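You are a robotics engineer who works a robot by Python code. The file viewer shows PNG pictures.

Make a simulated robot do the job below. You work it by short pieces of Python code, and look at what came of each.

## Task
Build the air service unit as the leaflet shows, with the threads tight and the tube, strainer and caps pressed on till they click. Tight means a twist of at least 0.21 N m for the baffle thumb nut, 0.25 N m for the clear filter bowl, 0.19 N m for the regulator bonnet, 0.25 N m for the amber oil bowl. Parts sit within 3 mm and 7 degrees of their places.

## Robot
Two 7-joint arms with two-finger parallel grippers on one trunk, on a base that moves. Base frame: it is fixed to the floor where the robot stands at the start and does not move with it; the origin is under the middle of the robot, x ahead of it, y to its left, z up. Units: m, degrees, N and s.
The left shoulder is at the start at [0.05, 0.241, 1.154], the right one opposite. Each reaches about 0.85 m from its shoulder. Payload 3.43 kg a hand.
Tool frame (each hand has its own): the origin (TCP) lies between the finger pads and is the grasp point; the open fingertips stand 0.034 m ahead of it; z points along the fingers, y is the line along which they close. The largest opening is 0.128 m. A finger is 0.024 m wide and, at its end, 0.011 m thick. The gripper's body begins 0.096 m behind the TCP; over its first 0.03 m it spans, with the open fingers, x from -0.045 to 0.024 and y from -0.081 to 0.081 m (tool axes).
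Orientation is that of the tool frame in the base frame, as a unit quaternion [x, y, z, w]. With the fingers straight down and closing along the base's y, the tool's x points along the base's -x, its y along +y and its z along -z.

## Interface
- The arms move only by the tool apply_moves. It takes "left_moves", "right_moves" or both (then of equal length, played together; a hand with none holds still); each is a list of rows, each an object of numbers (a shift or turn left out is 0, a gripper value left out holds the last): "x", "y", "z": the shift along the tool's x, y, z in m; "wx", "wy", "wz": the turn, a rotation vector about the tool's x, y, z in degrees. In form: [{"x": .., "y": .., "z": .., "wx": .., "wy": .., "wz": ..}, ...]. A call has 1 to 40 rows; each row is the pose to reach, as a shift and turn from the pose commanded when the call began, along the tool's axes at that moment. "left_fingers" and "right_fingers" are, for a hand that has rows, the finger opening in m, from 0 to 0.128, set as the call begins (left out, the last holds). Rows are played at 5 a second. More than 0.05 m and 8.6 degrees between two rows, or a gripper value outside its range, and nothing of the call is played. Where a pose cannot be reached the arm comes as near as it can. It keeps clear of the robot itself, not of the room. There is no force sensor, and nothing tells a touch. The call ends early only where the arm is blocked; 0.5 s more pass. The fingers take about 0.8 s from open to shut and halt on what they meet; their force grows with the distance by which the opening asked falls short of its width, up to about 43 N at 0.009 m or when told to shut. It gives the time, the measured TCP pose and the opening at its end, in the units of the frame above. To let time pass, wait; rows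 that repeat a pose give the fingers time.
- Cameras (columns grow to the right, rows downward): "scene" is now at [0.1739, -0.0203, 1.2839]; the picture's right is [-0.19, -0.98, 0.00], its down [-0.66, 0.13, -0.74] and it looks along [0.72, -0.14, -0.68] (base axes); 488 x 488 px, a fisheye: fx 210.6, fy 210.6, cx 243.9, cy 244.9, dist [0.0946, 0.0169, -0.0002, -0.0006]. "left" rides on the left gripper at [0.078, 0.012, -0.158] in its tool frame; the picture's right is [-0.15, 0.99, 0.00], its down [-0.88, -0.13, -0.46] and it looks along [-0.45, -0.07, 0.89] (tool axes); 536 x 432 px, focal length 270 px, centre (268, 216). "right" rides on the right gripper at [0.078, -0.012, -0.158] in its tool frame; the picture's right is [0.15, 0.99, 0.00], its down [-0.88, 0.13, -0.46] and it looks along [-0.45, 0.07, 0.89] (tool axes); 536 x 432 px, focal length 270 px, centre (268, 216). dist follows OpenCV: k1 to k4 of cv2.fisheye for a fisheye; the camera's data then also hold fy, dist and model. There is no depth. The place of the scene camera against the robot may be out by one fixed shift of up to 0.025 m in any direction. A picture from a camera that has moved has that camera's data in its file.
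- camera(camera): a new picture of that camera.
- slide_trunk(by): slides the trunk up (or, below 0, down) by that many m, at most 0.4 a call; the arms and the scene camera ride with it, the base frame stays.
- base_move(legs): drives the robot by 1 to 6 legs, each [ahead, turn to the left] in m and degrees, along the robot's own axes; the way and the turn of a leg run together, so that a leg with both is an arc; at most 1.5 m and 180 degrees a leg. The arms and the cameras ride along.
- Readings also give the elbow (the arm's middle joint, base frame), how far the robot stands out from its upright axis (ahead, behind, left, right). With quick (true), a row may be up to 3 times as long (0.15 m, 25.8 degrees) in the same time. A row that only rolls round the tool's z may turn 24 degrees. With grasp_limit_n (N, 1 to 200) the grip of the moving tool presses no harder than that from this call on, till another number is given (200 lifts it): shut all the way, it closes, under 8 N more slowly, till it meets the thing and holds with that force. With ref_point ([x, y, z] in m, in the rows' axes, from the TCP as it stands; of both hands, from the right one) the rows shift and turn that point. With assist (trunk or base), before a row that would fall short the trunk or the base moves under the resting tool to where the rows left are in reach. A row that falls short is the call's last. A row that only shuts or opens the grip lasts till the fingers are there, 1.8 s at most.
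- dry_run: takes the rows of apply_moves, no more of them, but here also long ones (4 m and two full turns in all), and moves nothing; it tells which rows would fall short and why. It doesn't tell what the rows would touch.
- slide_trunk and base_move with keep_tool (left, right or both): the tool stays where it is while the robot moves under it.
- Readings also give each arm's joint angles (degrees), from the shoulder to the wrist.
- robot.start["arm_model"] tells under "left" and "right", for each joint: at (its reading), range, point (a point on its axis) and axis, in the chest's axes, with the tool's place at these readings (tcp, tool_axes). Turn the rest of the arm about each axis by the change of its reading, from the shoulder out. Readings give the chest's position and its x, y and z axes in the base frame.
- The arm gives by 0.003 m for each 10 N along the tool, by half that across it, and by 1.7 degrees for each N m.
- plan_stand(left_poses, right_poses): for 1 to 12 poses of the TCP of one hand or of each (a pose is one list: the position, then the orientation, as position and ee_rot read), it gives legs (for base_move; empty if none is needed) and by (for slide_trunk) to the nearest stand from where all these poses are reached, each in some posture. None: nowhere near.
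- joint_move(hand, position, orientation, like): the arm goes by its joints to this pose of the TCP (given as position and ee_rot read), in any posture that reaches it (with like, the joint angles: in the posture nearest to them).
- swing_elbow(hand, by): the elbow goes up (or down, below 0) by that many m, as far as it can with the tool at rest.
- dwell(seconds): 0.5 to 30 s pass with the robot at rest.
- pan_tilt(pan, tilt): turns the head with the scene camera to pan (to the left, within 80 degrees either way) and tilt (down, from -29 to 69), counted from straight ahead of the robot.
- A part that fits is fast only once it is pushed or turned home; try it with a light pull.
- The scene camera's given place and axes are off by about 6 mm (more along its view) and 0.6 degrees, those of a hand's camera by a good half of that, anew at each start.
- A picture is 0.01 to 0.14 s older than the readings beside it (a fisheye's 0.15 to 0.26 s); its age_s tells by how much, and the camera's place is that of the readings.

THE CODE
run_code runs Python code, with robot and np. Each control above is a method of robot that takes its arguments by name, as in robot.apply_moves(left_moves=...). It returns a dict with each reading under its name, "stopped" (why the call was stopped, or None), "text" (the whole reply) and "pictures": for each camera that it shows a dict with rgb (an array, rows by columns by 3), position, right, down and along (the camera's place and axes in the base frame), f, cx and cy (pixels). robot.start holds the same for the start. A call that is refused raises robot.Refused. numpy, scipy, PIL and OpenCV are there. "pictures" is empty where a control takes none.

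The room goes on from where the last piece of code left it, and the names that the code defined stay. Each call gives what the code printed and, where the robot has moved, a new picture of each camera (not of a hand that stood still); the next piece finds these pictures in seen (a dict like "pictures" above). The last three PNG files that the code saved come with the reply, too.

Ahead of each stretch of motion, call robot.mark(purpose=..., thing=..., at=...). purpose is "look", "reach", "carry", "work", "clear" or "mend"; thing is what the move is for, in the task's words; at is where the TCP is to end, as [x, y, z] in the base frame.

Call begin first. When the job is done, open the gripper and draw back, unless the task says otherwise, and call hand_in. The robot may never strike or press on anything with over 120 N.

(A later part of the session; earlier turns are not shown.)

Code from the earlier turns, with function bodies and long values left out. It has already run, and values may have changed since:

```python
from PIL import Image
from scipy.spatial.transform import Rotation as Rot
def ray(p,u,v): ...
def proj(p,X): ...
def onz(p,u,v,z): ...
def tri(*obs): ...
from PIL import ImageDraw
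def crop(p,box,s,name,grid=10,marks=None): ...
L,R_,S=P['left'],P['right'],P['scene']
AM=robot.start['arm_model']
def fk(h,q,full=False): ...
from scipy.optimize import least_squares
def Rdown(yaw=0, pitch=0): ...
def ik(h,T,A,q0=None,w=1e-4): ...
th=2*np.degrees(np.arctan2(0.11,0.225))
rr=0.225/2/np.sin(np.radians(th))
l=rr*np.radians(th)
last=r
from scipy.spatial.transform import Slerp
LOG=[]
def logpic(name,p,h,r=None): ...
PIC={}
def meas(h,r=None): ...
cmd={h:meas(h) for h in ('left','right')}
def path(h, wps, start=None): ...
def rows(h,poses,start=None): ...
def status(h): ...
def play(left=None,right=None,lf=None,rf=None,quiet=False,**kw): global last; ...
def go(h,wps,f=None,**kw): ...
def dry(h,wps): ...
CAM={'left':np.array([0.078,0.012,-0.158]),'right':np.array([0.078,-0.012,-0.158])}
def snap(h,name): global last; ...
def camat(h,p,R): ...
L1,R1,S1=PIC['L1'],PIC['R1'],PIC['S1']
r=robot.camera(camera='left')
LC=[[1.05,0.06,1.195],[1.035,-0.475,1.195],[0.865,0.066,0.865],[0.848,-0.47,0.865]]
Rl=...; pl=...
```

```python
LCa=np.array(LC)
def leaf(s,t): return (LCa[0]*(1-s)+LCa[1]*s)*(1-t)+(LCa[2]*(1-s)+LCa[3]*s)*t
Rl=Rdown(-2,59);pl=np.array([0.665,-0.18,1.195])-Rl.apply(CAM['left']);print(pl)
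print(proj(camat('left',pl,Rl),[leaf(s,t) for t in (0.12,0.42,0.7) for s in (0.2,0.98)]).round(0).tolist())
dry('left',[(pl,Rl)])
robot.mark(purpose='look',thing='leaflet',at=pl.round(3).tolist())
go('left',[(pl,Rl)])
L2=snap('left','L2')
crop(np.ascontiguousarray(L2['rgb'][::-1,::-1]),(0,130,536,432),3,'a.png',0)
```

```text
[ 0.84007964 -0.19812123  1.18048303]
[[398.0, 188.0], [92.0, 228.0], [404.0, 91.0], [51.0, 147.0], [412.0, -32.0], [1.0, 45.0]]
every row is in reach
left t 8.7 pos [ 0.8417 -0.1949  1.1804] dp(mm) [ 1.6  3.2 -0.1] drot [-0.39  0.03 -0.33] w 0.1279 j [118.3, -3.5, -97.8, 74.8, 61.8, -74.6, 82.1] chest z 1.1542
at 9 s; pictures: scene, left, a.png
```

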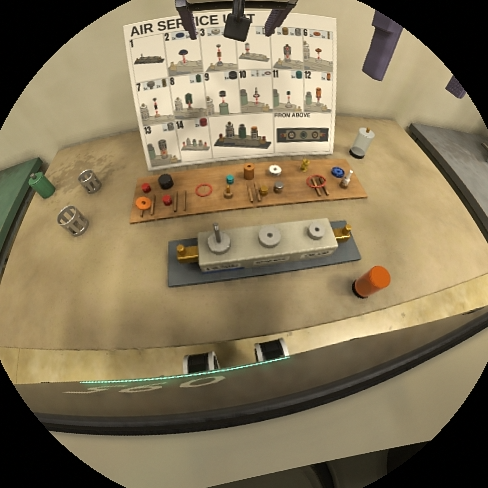

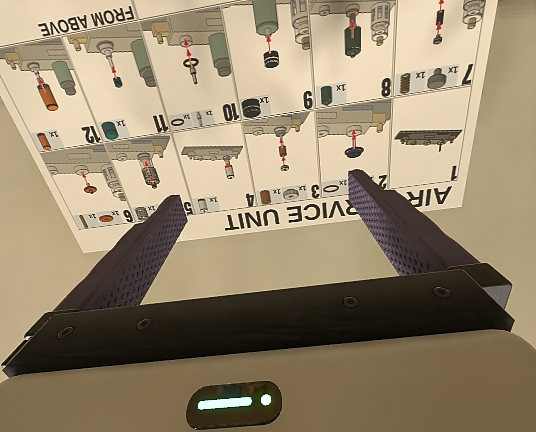

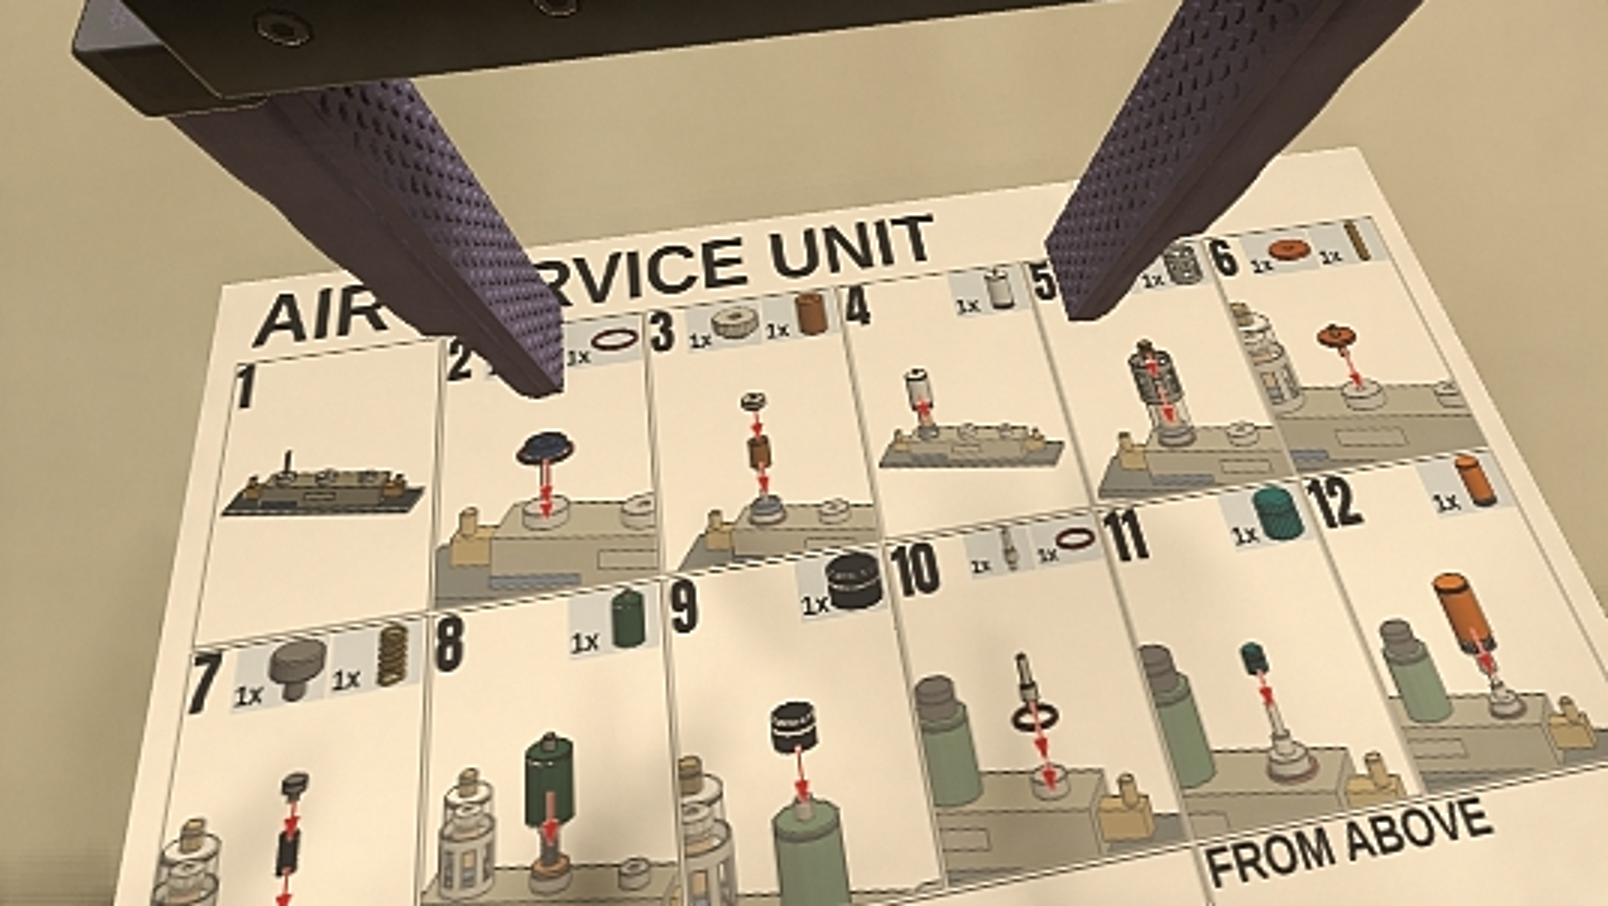

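```python
F=np.ascontiguousarray(L2['rgb'][::-1,::-1])
crop(F,(140,220,300,335),9,'a.png',0)
crop(F,(345,195,510,305),9,'b.png',0)
crop(F,(290,285,470,425),8,'c.png',0)
```

```text
at 9 s; pictures: a.png, b.png, c.png
```

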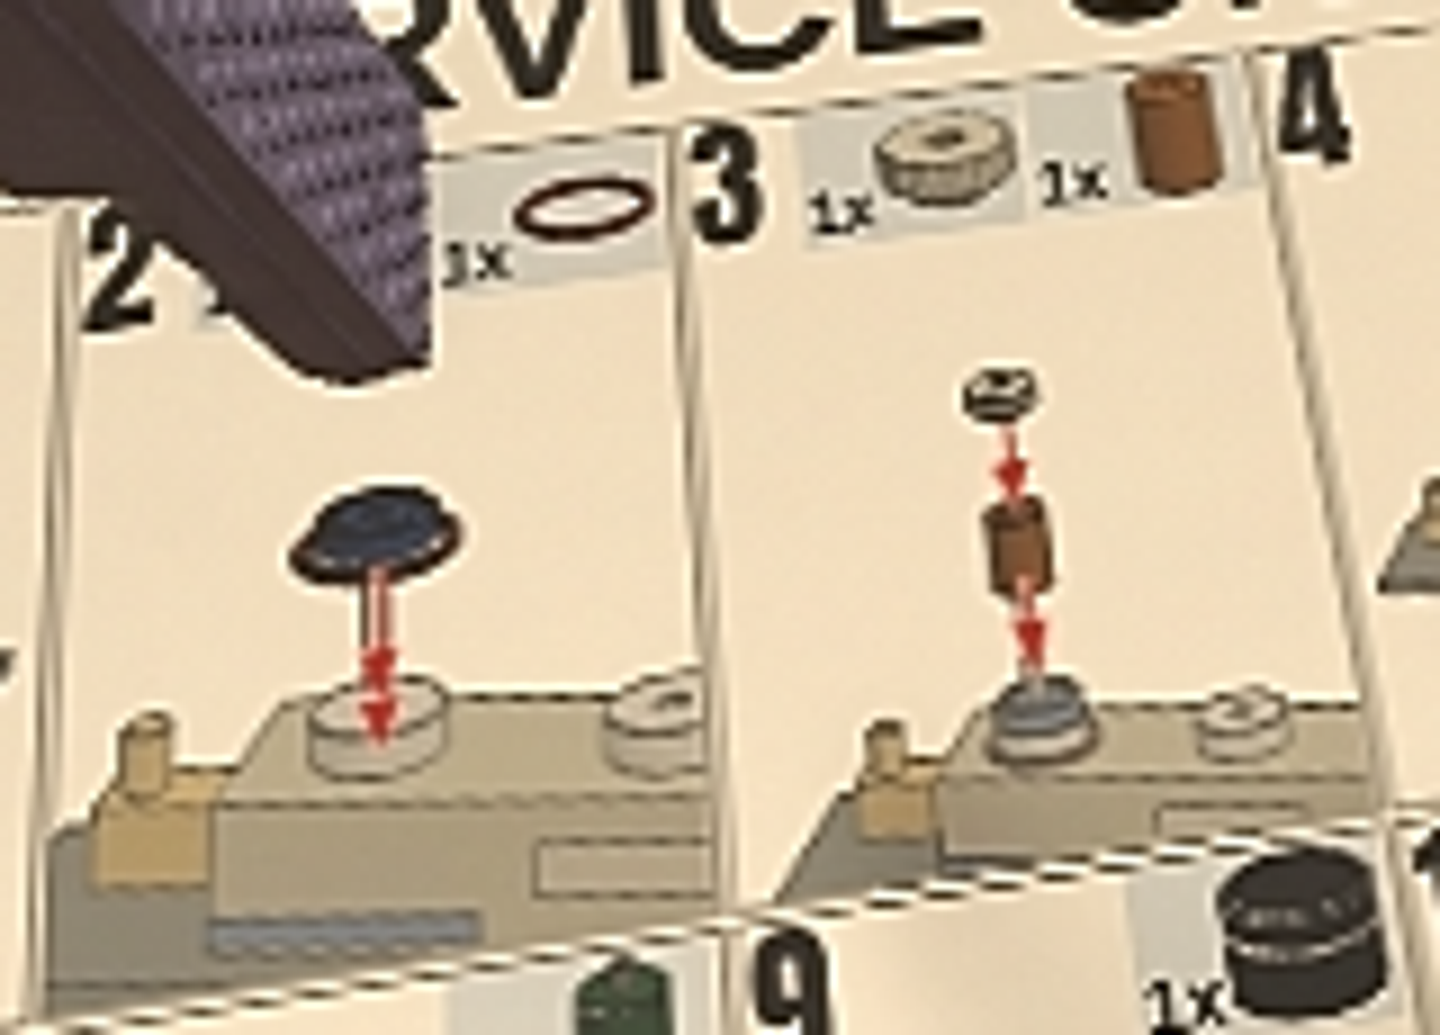

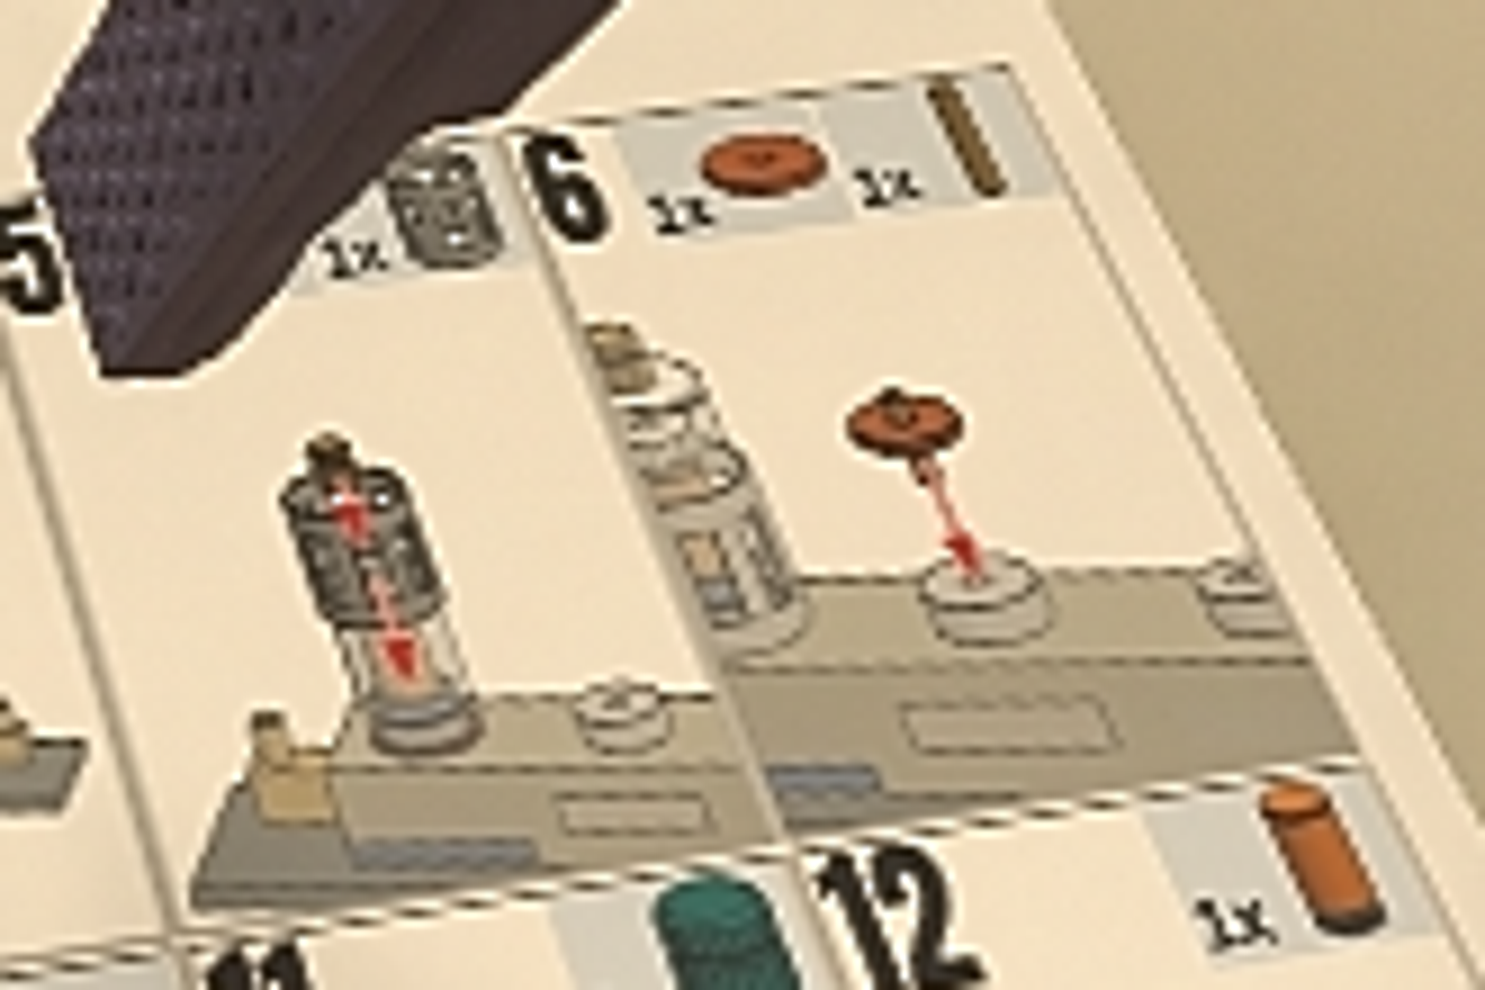

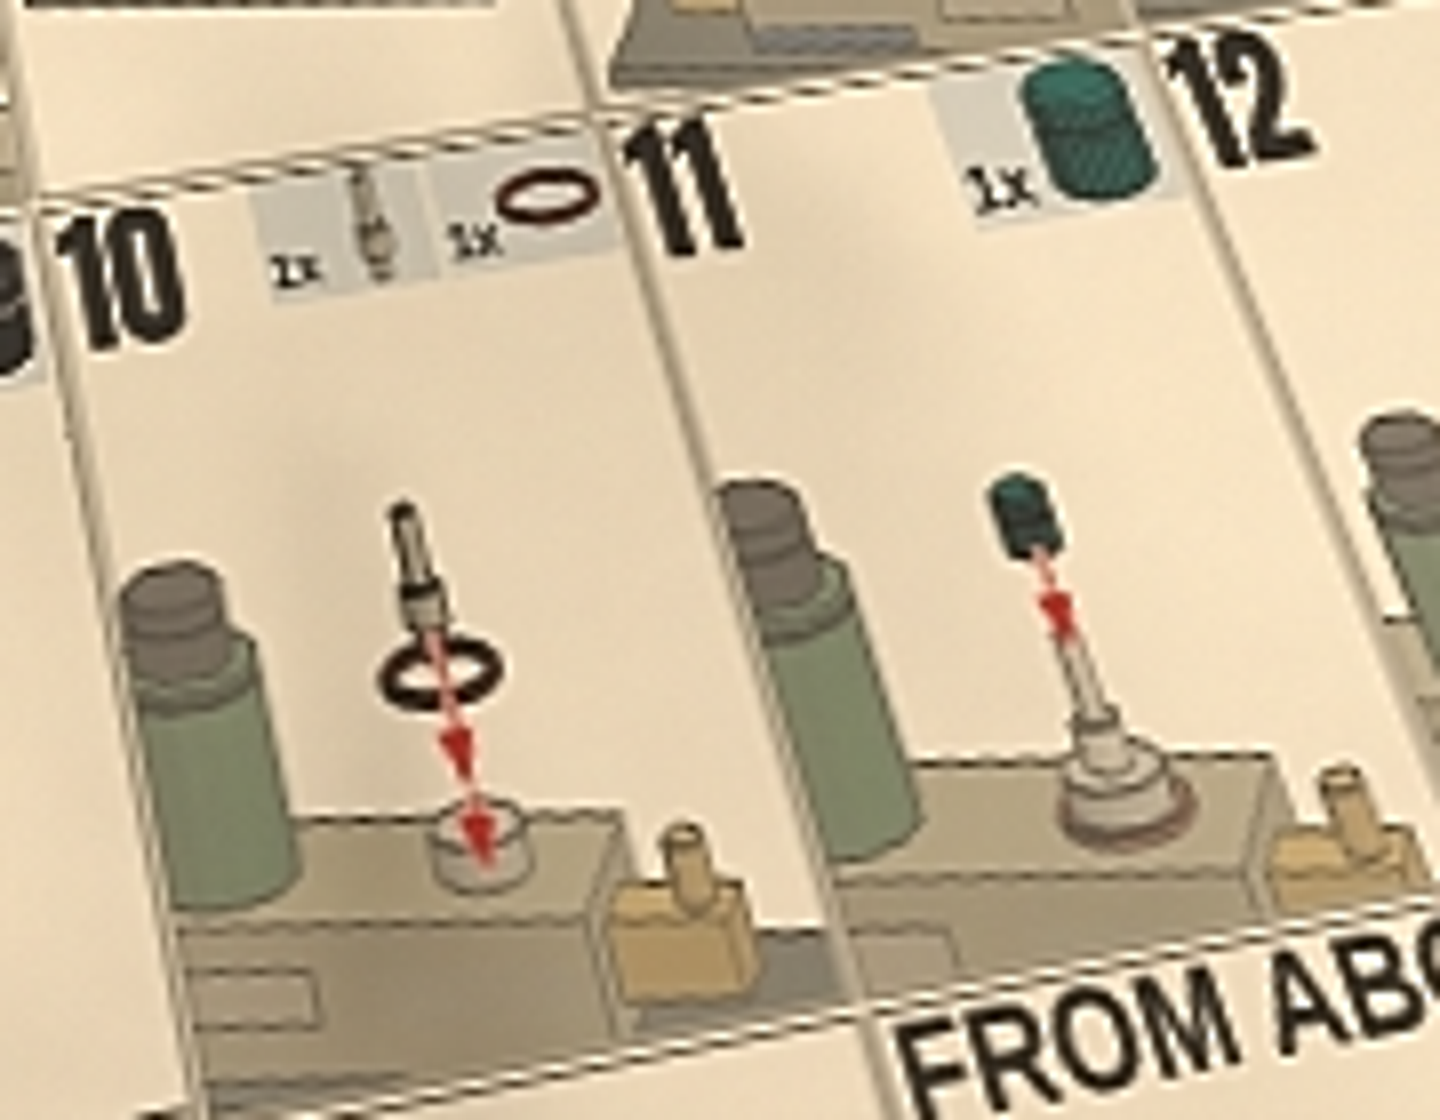

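```python
print(last['text'])
def fkw(h,r):
    T,A=fk(h,r[h+'_joint angles']);C=np.array(r['chest axes']).T
    return np.array(r['chest position'])+C@T,Rot.from_matrix(C@A)
for r in (robot.start,last):
  for h in ('left','right'):
    p,R=fkw(h,r);pm,Rm=meas(h,r)
    print(h,p.round(4),pm,(R*Rm.inv()).as_rotvec(degrees=True).round(2))
d=L2;R=Rot.from_quat(d['q']);print(R.inv().apply(d['position']-d['tcp']).round(4),R.inv().apply([d['right'],d['down'],d['along']]).round(4).tolist())
print(seen['left']['position'],L2['position'],seen['scene']['position'],S1['position'],seen['scene']['right'],S1['right'])
print(repr(last['left_position']),repr(last['left_ee_rot']),repr(last['left_joint angles']))
```

```text
clock: 8.7
left_position: [0.8417, -0.1949, 1.1804]
left_ee_rot: [0.016, 0.87, -0.013, 0.492]
left_width: 0.1279
left_joint angles: [118.3, -3.5, -97.8, 74.8, 61.8, -74.6, 82.1]
left_elbow: [0.5474, 0.0996, 1.3005]
right_position: [0.5835, -0.3695, 1.2085]
right_ee_rot: [-0.007, 1.0, 0.0, 0.001]
right_width: 0.128
right_joint angles: [-13.5, 136.5, 44.9, 100.8, 139.6, -99.7, 40.0]
right_elbow: [0.3514, -0.5499, 1.3795]
left joints allow a turn about the tool's z of: [260.0, -120.0]
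trunk travel left (down, up): [-0.325, 0.076]
robot x, y, heading: [0.2282, -0.1076, 1.0]
stands out: [0.653, 0.28, 0.295, 0.519]
chest position: [0.2283, -0.1087, 1.1542]
chest axes: [[0.9999, 0.0156, 0.0], [-0.0156, 0.9999, 0.0], [0.0, 0.0, 1.0]]
head pan, tilt: [-11.1, 62.0]
left [0.4397 0.0204 1.1578] [0.4405 0.0218 1.1585] [-0.04 -0.09  0.13]
right [ 0.3511 -0.2667  1.2093] [ 0.3508 -0.2656  1.2097] [ 0.03 -0.02  0.05]
left [ 0.8433 -0.1959  1.1802] [ 0.8417 -0.1949  1.1804] [ 0.1   0.12 -0.03]
right [ 0.5843 -0.3693  1.2088] [ 0.5835 -0.3695  1.2085] [ 0.04  0.08 -0.02]
[ 0.0755  0.0107 -0.1582] [[-0.1478, 0.9891, 0.0001], [-0.8812, -0.1316, -0.4539], [-0.4489, -0.0671, 0.891]]
[ 0.6678 -0.177   1.1971] [ 0.6678 -0.177   1.1971] [ 0.3751 -0.1216  1.253 ] [ 0.3746 -0.122   1.2525] [-0.1768 -0.9843  0.    ] [-1.772e-01 -9.842e-01 -3.000e-04]
[0.8417, -0.1949, 1.1804] [0.016, 0.87, -0.013, 0.492] [118.3, -3.5, -97.8, 74.8, 61.8, -74.6, 82.1]
at 9 s; pictures: none, as the robot has not moved
```

```python
crop(R1,(180,60,480,270),5,'a.png',20)
crop(L1,(20,150,230,250),7,'b.png',10)
crop(L1,(200,130,380,230),8,'c.png',10)
```

```text
at 9 s; pictures: a.png, b.png, c.png
```

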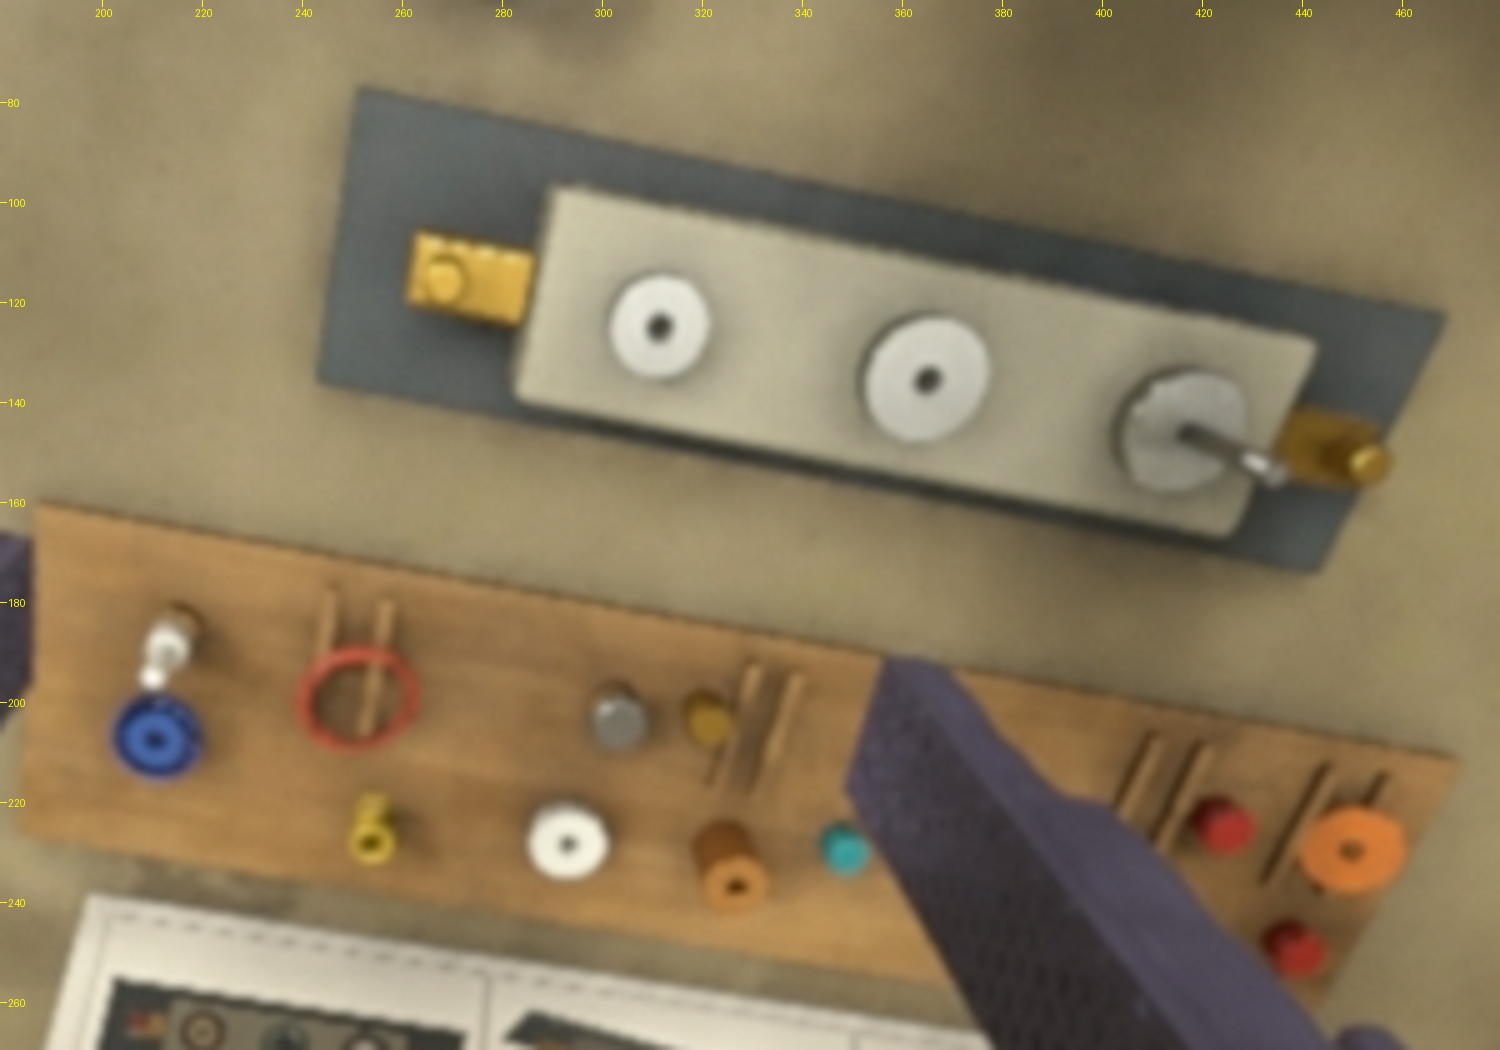

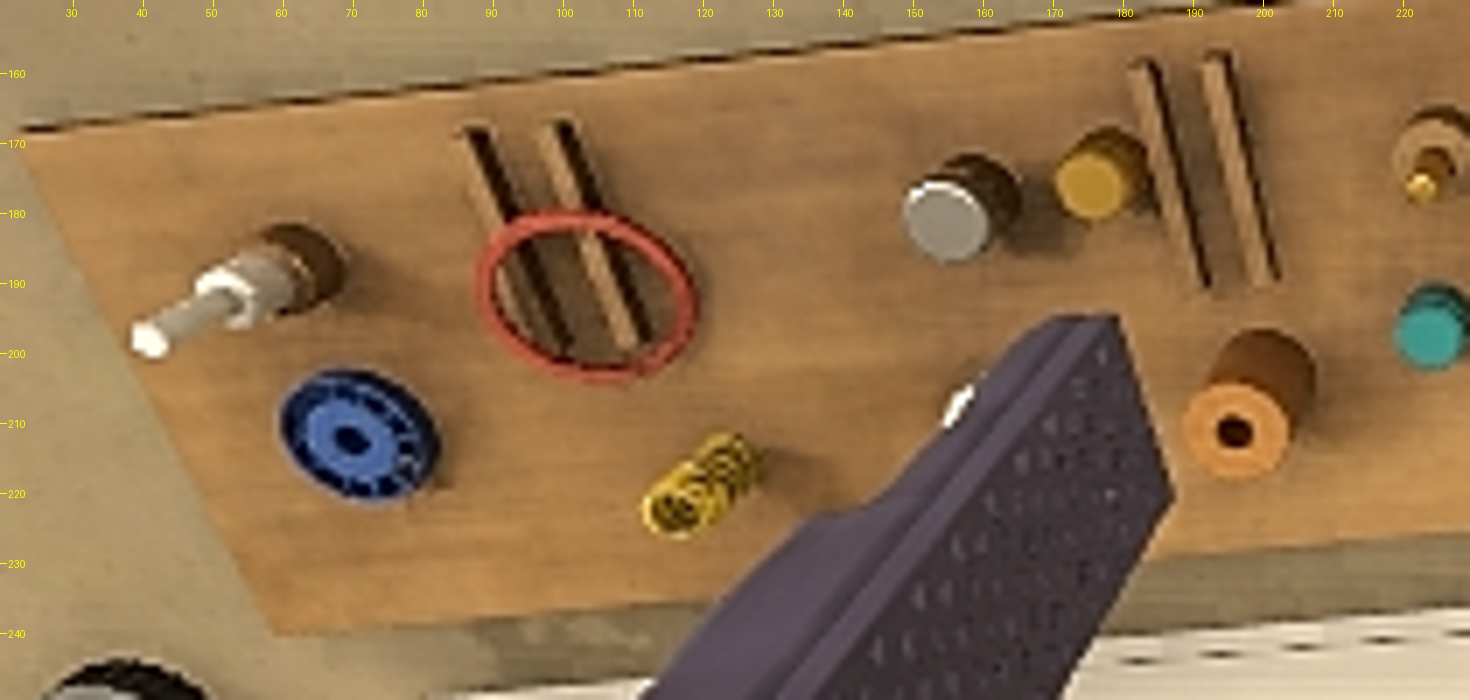

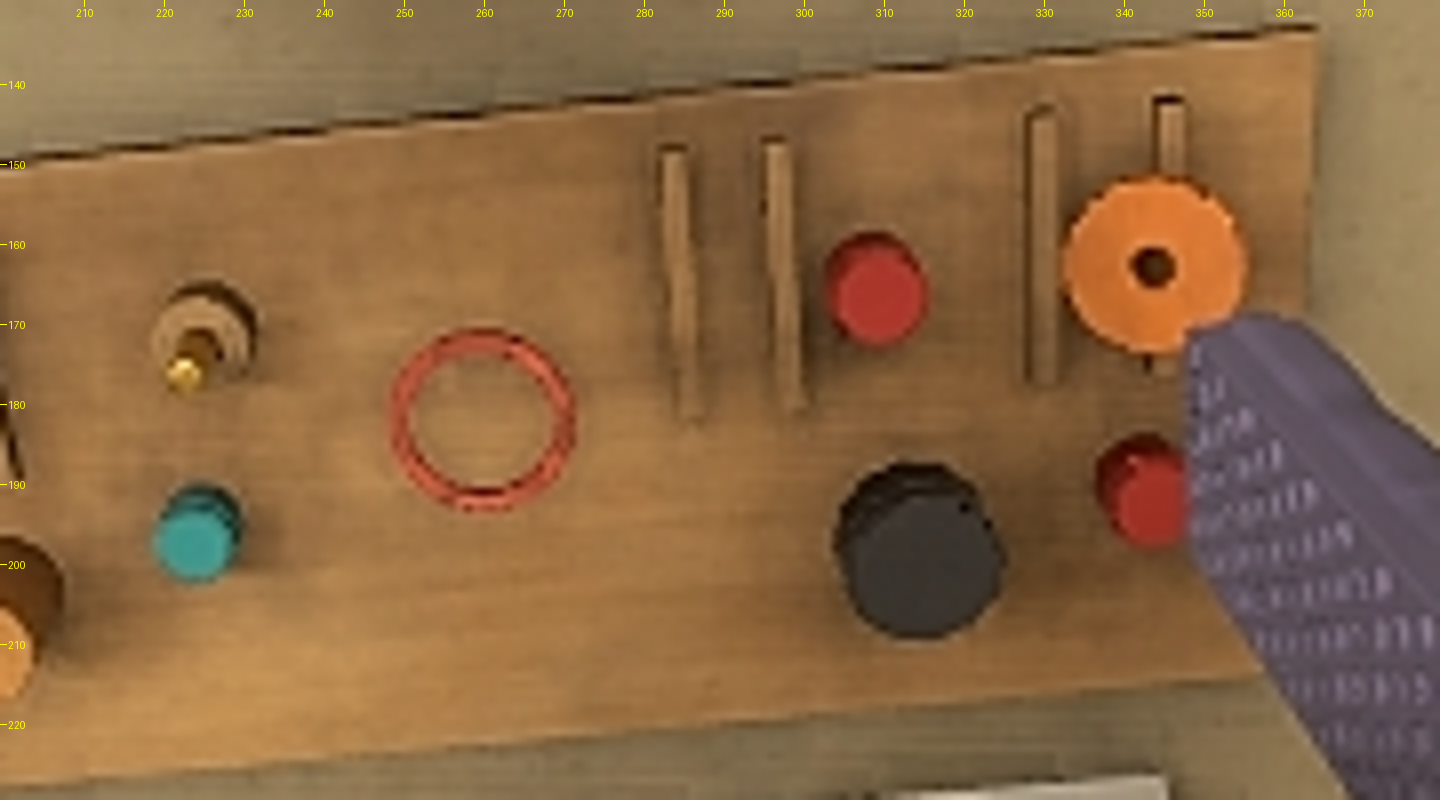

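```python
from scipy.ndimage import map_coordinates, gaussian_filter1d
from scipy.sparse import lil_matrix
def _mount(s):
    al=np.array([-0.078,-0.0117*s,0.154]);al=np.array([-0.4507,-0.0675*s,0.8901]);al/=np.linalg.norm(al)
    ri=np.cross([0,0,1.],al)*-1; ri/=np.linalg.norm(ri); 
    if ri[1]<0: ri=-ri
    dn=np.cross(al,ri); return Rot.from_matrix(np.stack([ri,dn,al],1))
MR={'left':_mount(1),'right':_mount(-1)}
print(MR['left'].as_matrix().T.round(4))
V={}; PRI={}
for h in ('left','right'):
    for k in 'xyz': V[h+'_t'+k]=0.;PRI[h+'_t'+k]=(0,0.003);V[h+'_r'+k]=0.;PRI[h+'_r'+k]=(0,np.radians(0.4))
    V[h+'_f']=1.;PRI[h+'_f']=(1,0.002)
CH={}  # stand id -> chest readings
def prior_pose(d):
    h=d['h'];R1_=Rot.from_quat(d['q']);p1=d['tcp']
    R2=Rot.from_matrix(np.stack([d['right'],d['down'],d['along']],1))*MR[h].inv();p2=d['position']-R2.apply(CAM[h])
    ps=[p1,p2];Rs=[R1_,R2];w=[1,.6]
    if 'fkp' in d: ps.append(d['fkp']);Rs.append(d['fkR']);w.append(2.)
    w=np.array(w);return (np.array(ps)*w[:,None]).sum(0)/w.sum(),Rot.concatenate(Rs).mean(weights=w)
def tcp_of(n,V_=None):
    V_=V_ or V;d=PIC[n]
    if 'p0' not in d: d['p0'],d['R0']=prior_pose(d)
    n=d.get('same',n)
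    dt=np.array([V_.get(n+'_t'+k,0) for k in 'xyz']);dr=np.array([V_.get(n+'_r'+k,0) for k in 'xyz'])
    return d['p0']+dt,Rot.from_rotvec(dr)*d['R0']
def cam_in_tool(h,V_=None):
    V_=V_ or V
    return CAM[h]+np.array([V_[h+'_t'+k] for k in 'xyz']),MR[h]*Rot.from_rotvec([V_[h+'_r'+k] for k in 'xyz'])
def cam_from(h,p,R,V_=None):
    V_=V_ or V;t,M=cam_in_tool(h,V_);A=(R*M).as_matrix()
    return dict(position=p+R.apply(t),right=A[:,0],down=A[:,1],along=A[:,2],f=269.9*V_[h+'_f'],cx=267.5,cy=215.5)
def cam(n,V_=None):
    d=PIC[n]
    if d['h']=='scene': return d
    c=cam_from(d['h'],*tcp_of(n,V_),V_);c['rgb']=d['rgb'];return c
FE={}
def feat(name,xy,z,r,axis=None,zn=None,rn=None):
    a=axis or name
    if xy is not None: V[a+'.x'],V[a+'.y']=float(xy[0]),float(xy[1])
    zn=zn or name+'.z';rn=rn or name+'.r'
    if z is not None: V[zn]=float(z)
    if r is not None: V[rn]=float(r)
    FE[name]=(a+'.x',a+'.y',zn,rn)
def fv(name,V_=None):
    V_=V_ or V;return np.array([V_[k] for k in FE[name]])
def cpts(c,phi): 
    phi=np.asarray(phi);return np.stack([c[0]+c[3]*np.cos(phi),c[1]+c[3]*np.sin(phi),c[2]+0*phi],1)
def find_edges(rgb,uv,nr,search=2.0,pol=0,minq=6,wts=None):
    s=np.arange(-search-1,search+1.01,0.25);img=rgb.astype(float);out=[];ok=[]
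    tg=np.stack([-nr[:,1],nr[:,0]],1);pr=0
    for o in (-0.6,0,0.6):
        X=uv[:,None,:]+s[None,:,None]*nr[:,None,:]+o*tg[:,None,:]
        pr=pr+np.stack([map_coordinates(img[...,k],[X[...,1],X[...,0]],order=1,mode='nearest') for k in range(3)],-1)/3
    g=gaussian_filter1d(pr,2.0,axis=1,order=1,mode='nearest')*4
    if wts is not None: m=g@np.array(wts,float)
    elif pol: m=pol*g.mean(-1)
    else: m=np.sqrt((g**2).mean(-1))
    for i in range(len(uv)):
        k=4+np.argmax(m[i,4:-4]);a,b,c=m[i,k-1:k+2]
        good=b>=a and b>=c and b>minq and 2<uv[i,0]<rgb.shape[1]-3 and 2<uv[i,1]<rgb.shape[0]-3
        dk=0.5*(a-c)/(a-2*b+c) if good and a-2*b+c<0 else 0
        out.append(uv[i]+(s[k]+dk*0.25)*nr[i]);ok.append(good)
    return np.array(out),np.array(ok)
def circ_edges(c,C,arcs=None,search=2.0,pol=0,minq=6,n=36,wts=None):
    phi=np.radians(np.arange(n)*360/n)
    if arcs: phi=np.radians(np.concatenate([np.arange(a,b+.1,360/n) for a,b in arcs]))
    uv=proj(c,cpts(C,phi));t=proj(c,cpts(C,phi+.01))-proj(c,cpts(C,phi-.01));nr=np.stack([t[:,1],-t[:,0]],1);nr/=np.linalg.norm(nr,axis=1)[:,None]
    nr*=np.sign(((uv-proj(c,C[:3]))*nr).sum(1))[:,None]
    e,ok=find_edges(c['rgb'],uv,nr,search,pol,minq,wts)
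    return phi[ok],e[ok],nr[ok]
def fitc(n,C,arcs=None,search=2.5,pol=0,free='xyr',it=3,wts=None,minq=6,c=None,ret=False):
    c=c or cam(n);C=np.array(C,float);ix=['xyzr'.index(k) for k in free]
    for i in range(it):
        phi,e,nr=circ_edges(c,C,arcs,search if i==0 else min(search,1.5),pol,minq,wts=wts)
        def f(x):
            D=C.copy();D[ix]=x/1000;return ((proj(c,cpts(D,phi))-e)*nr).sum(1)
        s=least_squares(f,C[ix]*1000,loss='cauchy',f_scale=0.35);C[ix]=s.x/1000
    if ret: return C,phi,e,nr,s.fun
    return C
OBS={}
def obs(n,name,uv=None,arcs=None,search=2.5,pol=0,wts=None,free='xyr',minq=6,sig=0.25):
    C=fv(name)
    if uv is not None: C[:2]=onz(cam(n),uv[0],uv[1],C[2])[:2]
    C2,phi,e,nr,res=fitc(n,C,arcs,search,pol,free,wts=wts,ret=True,minq=minq)
    k=np.abs(res)<0.8
    OBS[(n,name)]=('c',phi[k],e[k],nr[k],sig*np.sqrt(max(k.sum(),4)/4))
    print(n,name,(C2*1000).round(1),'d',((C2-fv(name))*1000).round(1),'n',k.sum(),'rms',res[k].std().round(2))
    return C2
def obsp(n,name,uv,sig=0.5): OBS[(n,name)]=('p',np.array(uv,float),sig)
def ba(show=True,pics=None,sp=0.0006,sr=0.1):
    keys=set()
    O={k:o for k,o in OBS.items() if pics is None or k[0] in pics}
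    for (n,name),o in O.items():
        h=PIC[n]['h'];keys|=set(FE[name] if o[0]!='p' else FE[name][:3])
        m=PIC[n].get('same',n)
        for k in 'xyz':
            for t,s in (('_t',PIC[n].get('sp',sp)),('_r',np.radians(PIC[n].get('sr',sr)))):
                keys|={m+t+k,h+t+k};V.setdefault(m+t+k,0.);PRI[m+t+k]=(0,s)
        keys.add(h+'_f')
    keys=sorted(keys);pk=[k for k in keys if k in PRI]
    def f(x,detail=False):
        W=dict(V);W.update(zip(keys,x/1000));cs={};out=[]
        for (n,name),o in O.items():
            if n not in cs: cs[n]=cam(n,W)
            out.append(resid(cs[n],name,o,W,n))
        if detail: return out
        out.append([(W[k]-PRI[k][0])/PRI[k][1] for k in pk]);out.append(extra(W))
        return np.concatenate(out)
    x0=np.array([V[k] for k in keys])*1000
    s=least_squares(f,x0,loss='soft_l1',f_scale=2.0,max_nfev=25)
    V.update(zip(keys,s.x/1000));H=s.jac.T@s.jac;sd=np.sqrt(np.diag(np.linalg.inv(H+1e-6*np.eye(len(H)))))
    SD.update(zip(keys,sd))
    if show:
        for h in ('left','right'): print(h,[(k,round(V[h+k]*1000,1),round(SD.get(h+k,0),1)) for k in ('_tx','_ty','_tz','_rx','_ry','_rz','_f')])
        for (k,o),r_ in zip(O.items(),f(s.x,True)):
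            e=np.sqrt((r_**2).mean())*o[-1]
            if e>0.5: print('  big',k,round(e,2))
    return s.cost
SD={}
def extra(W): return []
def resid(c,name,o,W,n):
    C=fv(name,W)
    if o[0]=='p': return (proj(c,C[:3])-o[1])/o[2]
    if o[0]=='c': return ((proj(c,cpts(C,o[1]))-o[2])*o[3]).sum(1)/o[4]
def showf(*names):
    for n in names or FE: print(n,(fv(n)*1000).round(1),'sd',[round(SD.get(k,0),1) for k in FE[n]])
pts={'oil':((88,83.3),(311.3,124.8)),'reg':((153.7,75.4),(365,135.3)),'fil':((221,66.6),(416.5,145.8)),'stud':((214,65.8),(433.5,153.5)),'nipR':((41.7,88.5),(268.3,115.5)),'nipL':((274.3,61.2),(453,151.6)),
'tube':((40.8,198),(209.8,194.6)),'blue':((69.5,212),(210.7,207.3)),'ringL':((103,191.8),(251,198.8)),'spring':((115.6,222.4),(253.5,227.8)),'seat':((154.3,181),(303,203.9)),'drain':((175.3,176),(321.3,203.6)),'elem':((195.6,211),(326.9,236.7)),'strain':((223.5,197.2),(348.5,230)),'cap1':((309.2,166.4),(425,225.7)),'dia':((343.7,162.5),(449.8,229.5)),'cap2':((344,192.6),(438.5,250))}
for k,(a,b) in pts.items(): print(k,tri((cam('L1'),*a),(cam('R1'),*b)))
```

```text
[[-0.1481  0.989   0.    ]
 [-0.8803 -0.1318 -0.4557]
 [-0.4507 -0.0675  0.8901]]
oil (array([ 0.5621, -0.3042,  0.9222]), [0.0025, 0.0025])
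reg (array([ 0.5641, -0.2154,  0.9228]), [0.0028, 0.0028])
fil (array([ 0.5661, -0.127 ,  0.9231]), [0.0024, 0.0024])
stud (array([ 0.5664, -0.127 ,  0.9737]), [0.0028, 0.0028])
nipR (array([ 0.5599, -0.3734,  0.9146]), [0.0021, 0.0021])
nipL (array([ 0.5675, -0.0582,  0.9151]), [0.0035, 0.0035])
tube (array([ 0.711 , -0.4561,  0.9144]), [0.0021, 0.0021])
blue (array([ 0.7576, -0.4593,  0.8717]), [0.0019, 0.0019])
ringL (array([ 0.7262, -0.381 ,  0.8728]), [0.0028, 0.0028])
spring (array([ 0.7787, -0.3674,  0.8944]), [0.0023, 0.0023])
seat (array([ 0.7148, -0.2786,  0.8856]), [0.0027, 0.0027])
drain (array([ 0.7109, -0.2423,  0.882 ]), [0.0037, 0.0037])
elem (array([ 0.7714, -0.218 ,  0.9017]), [0.0027, 0.0027])
strain (array([ 0.7606, -0.1704,  0.8806]), [0.003, 0.003])
cap1 (array([ 0.7242, -0.0184,  0.8822]), [0.003, 0.003])
dia (array([0.7258, 0.0388, 0.8792]), [0.0031, 0.0031])
cap2 (array([0.7791, 0.0391, 0.879 ]), [0.0038, 0.0038])
at 9 s; pictures: none, as the robot has not moved
```

```python
for k,(a,b) in pts.items():
    X,_=tri((cam('L1'),*a),(cam('R1'),*b))
    feat(k,X[:2],X[2],dict(oil=.0155,reg=.018,fil=.018,stud=.0035,nipR=.006,nipL=.006,tube=.0035,blue=.017,ringL=.023,spring=.008,seat=.009,drain=.009,elem=.012,strain=.008,cap1=.01,dia=.018,cap2=.01)[k])
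    if k in('oil','reg','fil'): V[k+'.z']=0.9227
    for n,uv in (('L1',a),('R1',b)):
        if k in ('oil','reg','fil'): obs(n,k,uv,pol=-1)
        elif k not in('cap2','stud'): obsp(n,k,uv)
FE['stud']=('fil.x','fil.y','stud.z','stud.r')
obsp('L1','stud',pts['stud'][0]);obsp('R1','stud',pts['stud'][1],0.8)
obsp('L0','oil',(90,238.5),.4);obsp('R0','oil',(234.1,237.9),.4);obsp('R0','reg',(279.2,244.4),.4);obsp('L0','stud',(182.75,245));obsp('R0','stud',(327.7,265.7),.8)
obsp('L0','nipR',(54.5,239.5));obsp('R0','nipR',(199,230.5));obsp('L0','nipL',(232.3,222.3));obsp('R0','nipL',(355.3,253.7))
obsp('L0','dia',(296.7,273.8));obsp('L0','drain',(161,284));obsp('L0','cap1',(269.2,276.5))
print(ba());showf()
Cst=np.array(last['chest position']);Cax=np.array(last['chest axes']).T
def ikw(h,p,R,q0=None,w=1e-4): return ik(h,Cax.T@(np.array(p)-Cst),Cax.T@R.as_matrix(),q0,w)
rng=np.random.default_rng(0);sol=[]
for i in range(25):
    m=np.array(AM['right']['range']);q,e,a=ikw('right',[0.726,-0.381,0.96],Rdown(0),rng.uniform(m[:,0],m[:,1]))
    if e<1e-3: print(q.round(0),(Cax@fk('right',q,True)[2][3]+Cst).round(2))
```

```text
L1 oil [ 564.8 -304.5  922.7   15.2] d [ 2.7 -0.3  0.  -0.3] n 36 rms 0.17
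R1 oil [ 559.8 -303.4  922.7   15. ] d [-2.3  0.8  0.  -0.5] n 36 rms 0.1
L1 reg [ 567.2 -215.9  922.7   19.1] d [ 3.1 -0.5  0.   1.1] n 36 rms 0.14
R1 reg [ 561.8 -214.7  922.7   19.1] d [-2.3  0.7  0.   1.1] n 36 rms 0.14
L1 fil [ 569.7 -127.3  922.7   18.7] d [ 3.6 -0.3  0.   0.7] n 36 rms 0.13
R1 fil [ 564.4 -126.2  922.7   19.2] d [-1.7  0.8  0.   1.2] n 32 rms 0.3
left [('_tx', np.float64(1.1), np.float64(2.5)), ('_ty', np.float64(2.0), np.float64(2.6)), ('_tz', np.float64(0.9), np.float64(2.4)), ('_rx', np.float64(3.8), np.float64(3.8)), ('_ry', np.float64(0.4), np.float64(4.4)), ('_rz', np.float64(-1.2), np.float64(3.3)), ('_f', np.float64(999.9), np.float64(2.0))]
right [('_tx', np.float64(-1.1), np.float64(2.5)), ('_ty', np.float64(-1.9), np.float64(2.6)), ('_tz', np.float64(-0.9), np.float64(2.4)), ('_rx', np.float64(1.8), np.float64(4.7)), ('_ry', np.float64(-5.1), np.float64(4.5)), ('_rz', np.float64(2.8), np.float64(3.4)), ('_f', np.float64(1000.0), np.float64(2.0))]
  big ('R1', 'nipL') 0.53
  big ('R0', 'stud') 0.85
16.136641717952806
oil [ 561.6 -306.   915.9   15.4] sd [np.float64(2.7), np.float64(2.9), np.float64(2.9), np.float64(0.1)]
reg [ 564.  -216.   915.9   19.4] sd [np.float64(2.7), np.float64(2.9), np.float64(2.9), np.float64(0.1)]
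fil [ 566.7 -126.2  915.6   19.2] sd [np.float64(2.7), np.float64(2.9), np.float64(2.9), np.float64(0.1)]
stud [ 566.7 -126.2  967.7    3.5] sd [np.float64(2.7), np.float64(2.9), np.float64(2.8), 0]
nipR [ 558.9 -376.5  907.9    6. ] sd [np.float64(2.8), np.float64(3.1), np.float64(3.2), 0]
nipL [567.9 -56.7 909.7   6. ] sd [np.float64(2.8), np.float64(3.0), np.float64(3.1), 0]
tube [ 712.6 -461.6  906.3    3.5] sd [np.float64(3.0), np.float64(3.4), np.float64(3.8), 0]
blue [ 760.2 -465.3  862.1   17. ] sd [np.float64(3.3), np.float64(3.6), np.float64(4.2), 0]
ringL [ 728.3 -385.3  863.5   23. ] sd [np.float64(3.1), np.float64(3.4), np.float64(4.0), 0]
spring [ 781.9 -371.7  885.     8. ] sd [np.float64(3.2), np.float64(3.3), np.float64(3.9), 0]
seat [ 716.9 -281.   876.5    9. ] sd [np.float64(3.0), np.float64(3.2), np.float64(3.7), 0]
drain [ 713.  -244.2  871.9    9. ] sd [np.float64(3.0), np.float64(3.2), np.float64(3.6), 0]
elem [ 775.1 -219.6  891.9   12. ] sd [np.float64(3.1), np.float64(3.2), np.float64(3.8), 0]
strain [ 764.2 -170.9  870.1    8. ] sd [np.float64(3.1), np.float64(3.2), np.float64(4.0), 0]
cap1 [727.7 -15.  869.6  10. ] sd [np.float64(3.1), np.float64(3.3), np.float64(3.7), 0]
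dia [729.3  43.  867.9  18. ] sd [np.float64(3.1), np.float64(3.3), np.float64(3.8), 0]
cap2 [779.1  39.1 879.   10. ] sd [0, 0, 0, 0]
[  68.   44.  -50.   94. -105.  114. -138.] [ 0.51 -0.55  1.08]
[  79.   49.  -67.   94.  -96.  105. -137.] [ 0.5  -0.57  1.12]
[ 109.   49. -109.   94.  -78.   85. -138.] [ 0.49 -0.57  1.22]
[  68.   44.  -50.   94.   75. -114.   42.] [ 0.51 -0.55  1.08]
[  68.   44.  -50.   94.   75. -114.   42.] [ 0.51 -0.55  1.08]
[-46. 146.  31.  94. 128. -63.  32.] [ 0.49 -0.51  1.32]
[ 105.   50. -103.   94.  -81.   88. -137.] [ 0.49 -0.57  1.2 ]
[  68.   44.  -50.   94.   75. -114.   42.] [ 0.51 -0.55  1.08]
[  68.   44.  -50.   94.   75. -114.   42.] [ 0.51 -0.55  1.08]
[  68.   44.  -50.   94.   75. -114.   42.] [ 0.51 -0.55  1.08]
[-65. 132.  62.  94. 106. -81.  41.] [ 0.49 -0.56  1.24]
at 9 s; pictures: none, as the robot has not moved
```

```python
READ=[robot.start,r if 'chest position' in r else last,last][1:]
STAND=[dict(i0=0)]
def chest_est():
    rs=READ[STAND[-1]['i0']:]
    c=np.mean([x['chest position'] for x in rs],0)
    zs=np.array([x['chest position'][2] for x in rs]);z=zs[-1];k=len(zs)
    while k>0 and abs(zs[k-1]-z)<0.0008: k-=1
    c[2]=zs[k:].mean()
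    A=Rot.from_matrix(np.array([np.array(x['chest axes']).T for x in rs])).mean()
    return c,A
def fkm(h,r=None):
    r=r or last;c,A=chest_est();T,B=fk(h,r[h+'_joint angles']);return c+A.apply(T),A*Rot.from_matrix(B)
def status(h):
    if READ[-1] is not last: READ.append(last)
    p,R=meas(h);pc,Rc=cmd[h];pf,Rf=fkm(h)
    print(h,'t',last['clock'],'cmd',pc.round(4),'read-cmd',((p-pc)*1000).round(1),(R*Rc.inv()).as_rotvec(degrees=True).round(2),'fk-cmd',((pf-pc)*1000).round(1),(Rf*Rc.inv()).as_rotvec(degrees=True).round(2),'w',last[h+'_width'],'j',last[h+'_joint angles'],'cz',last['chest position'][2])
def snap(h,name):
    r=robot.camera(camera=h);d=logpic(name,r['pictures'][h],h)
    if h!='scene': d['fkp'],d['fkR']=fkm(h);d['cmd']=cmd[h]
    return d
Rp=Rdown(-58,55);pp=np.array([0.605,0.165,1.035])-Rp.apply(CAM['left']);print(pp)
print(proj(cam_from('left',pp,Rp),[[.566,-.126,.905],[.566,-.126,1.04],[.564,-.216,.91],[.56,-.306,.91],[.728,-.385,.87],[.729,.043,.87]]).round(0).tolist())
dry('left',[(pp,Rp)])
print(ikw('right',[0.68,-0.385,1.08],Rdown(0),[100,50,-97,94,97,-92,42]))
```

```text
[0.6871168  0.01094068 1.00826878]
[[73.0, 140.0], [75.0, 286.0], [84.0, 175.0], [89.0, 194.0], [190.0, 185.0], [314.0, 11.0]]
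every row is in reach
(array([ 112.780032  ,   53.51461006,  -90.82036777,   97.82935152,
        106.17191034, -105.30619535,   47.28875764]), np.float64(4.4789081597226223e-07), np.float64(5.7212006471785564e-05))
at 9 s; pictures: scene
```

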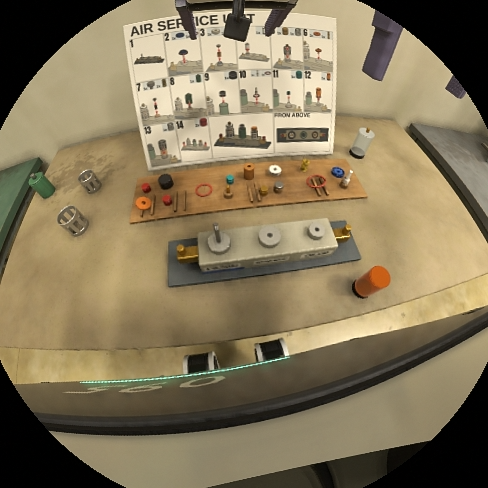

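```python
robot.mark(purpose='clear',thing='leaflet; wait beside the filter',at=pp.round(3).tolist())
go('left',[(pp,Rp)],f=0.0)
robot.mark(purpose='reach',thing='large O-ring',at=[0.69,-0.385,1.05])
def jmove(h,p,R,like=None):
    global last
    a=dict(hand=h,position=[float(x) for x in p],orientation=[float(x) for x in R.as_quat()])
    if like is not None: a['like']=[float(x) for x in like]
    last=robot.joint_move(**a);cmd[h]=(np.array(p,float),R);print(last['stopped']);status(h)
try: jmove('right',[0.69,-0.385,1.05],Rdown(0),[110,53,-92,98,102,-101,46])
except robot.Refused as e: print('refused',e)
snap('left','L3');snap('right','R3');print(last['text'])
```

```text
left t 11.1 cmd [0.6871 0.0109 1.0083] read-cmd [ 2.7  1.4 -0.5] [-0.15  0.08  0.05] fk-cmd [ 2.5  1.1 -1.1] [-0.11  0.11  0.05] w 0.0 j [115.7, 64.8, -121.2, 125.2, 98.6, -22.7, -4.8] cz 1.1503
None
right t 15.6 cmd [ 0.69  -0.385  1.05 ] read-cmd [ 0.7 -0.6  0. ] [0.11 0.11 0.11] fk-cmd [0.3 0.2 0.2] [0.15 0.08 0.02] w 0.128 j [107.1, 53.4, -88.6, 97.5, 102.5, -103.5, 46.6] cz 1.1523
clock: 15.6
left_position: [0.6883, 0.0119, 1.0081]
left_ee_rot: [0.43, 0.776, -0.224, 0.403]
left_width: 0.0
left_joint angles: [114.8, 65.1, -120.4, 125.3, 97.9, -23.0, -4.5]
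left_elbow: [0.4073, 0.4083, 1.2058]
right_position: [0.6907, -0.3856, 1.05]
right_ee_rot: [-0.001, 1.0, 0.001, -0.001]
right_width: 0.128
right_joint angles: [107.1, 53.4, -88.6, 97.5, 102.5, -103.5, 46.6]
right_elbow: [0.4752, -0.5802, 1.2111]
trunk travel left (down, up): [-0.325, 0.076]
robot x, y, heading: [0.2282, -0.1076, 1.0]
stands out: [0.507, 0.28, 0.583, 0.541]
chest position: [0.2264, -0.1093, 1.1523]
chest axes: [[0.9999, 0.0156, 0.0001], [-0.0156, 0.9999, 0.0001], [-0.0001, -0.0001, 1.0]]
head pan, tilt: [-11.1, 62.0]
at 16 s; pictures: scene, right, left
```

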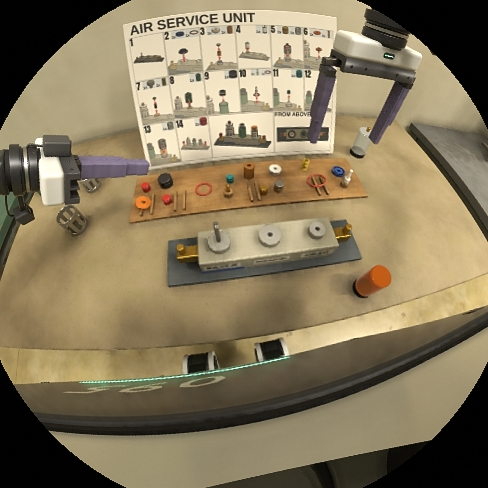

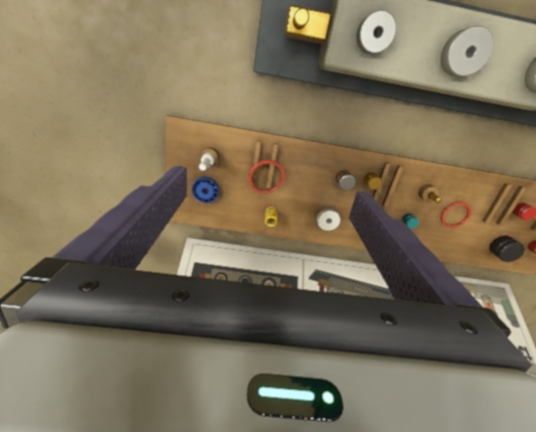

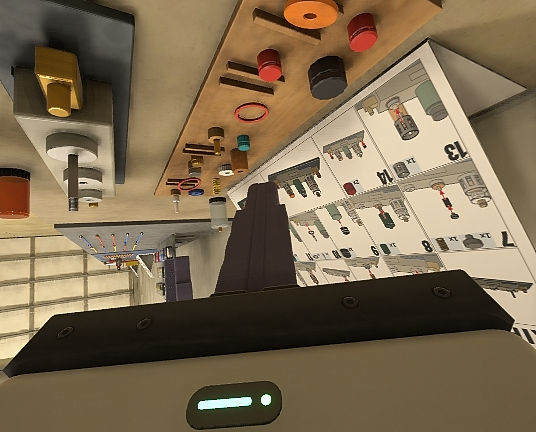

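```python
cmd['left']=(cmd['left'][0]+np.array([.0021,.0016,-.0003]),cmd['left'][1])
def cropf(n,box,s,name,grid=10,marks=None,circles=(),gain=1.0):
    # flipped by 180 deg so that upside-down views read upright; labels are true pixel numbers
    p=PIC[n];a=np.clip(255*(p['rgb']/255.)**(1/gain),0,255).astype(np.uint8)
    im=Image.fromarray(a).crop(box);im=im.resize((im.width*s,im.height*s),Image.BICUBIC).rotate(180);d=ImageDraw.Draw(im)
    X=lambda u:im.width-(u-box[0]+.5)*s;Y=lambda v:im.height-(v-box[1]+.5)*s
    for u in range((box[0]//grid+1)*grid,box[2],grid): d.line([(X(u),0),(X(u),6)],fill=(255,255,0)); d.text((X(u)-8,7),str(u),fill=(255,255,0))
    for v in range((box[1]//grid+1)*grid,box[3],grid): d.line([(0,Y(v)),(6,Y(v))],fill=(255,255,0)); d.text((8,Y(v)-5),str(v),fill=(255,255,0))
    ms=list(marks or [])
    for C in circles: ms+=list(proj(cam(n),cpts(fv(C) if isinstance(C,str) else C,np.radians(np.arange(0,360,15)))))
    for u,v in ms: d.ellipse([X(u)-1.2,Y(v)-1.2,X(u)+1.2,Y(v)+1.2],fill=(0,255,0))
    im.save(name)
def show(n,box,s,name,circles=(),marks=None,gain=1.0,grid=10):
    ms=list(marks or [])
    for C in circles: ms+=list(proj(cam(n),cpts(fv(C) if isinstance(C,str) else C,np.radians(np.arange(0,360,15)))))
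    a=np.clip(255*(PIC[n]['rgb']/255.)**(1/gain),0,255).astype(np.uint8)
    crop(a,box,s,name,grid,ms)
cropf('L3',(160,95,290,235),9,'a.png',gain=1.3)
cropf('L3',(0,30,140,230),6,'b.png',gain=1.2)
show('R3',(185,130,345,240),9,'c.png')
```

```text
at 16 s; pictures: a.png, b.png, c.png
```

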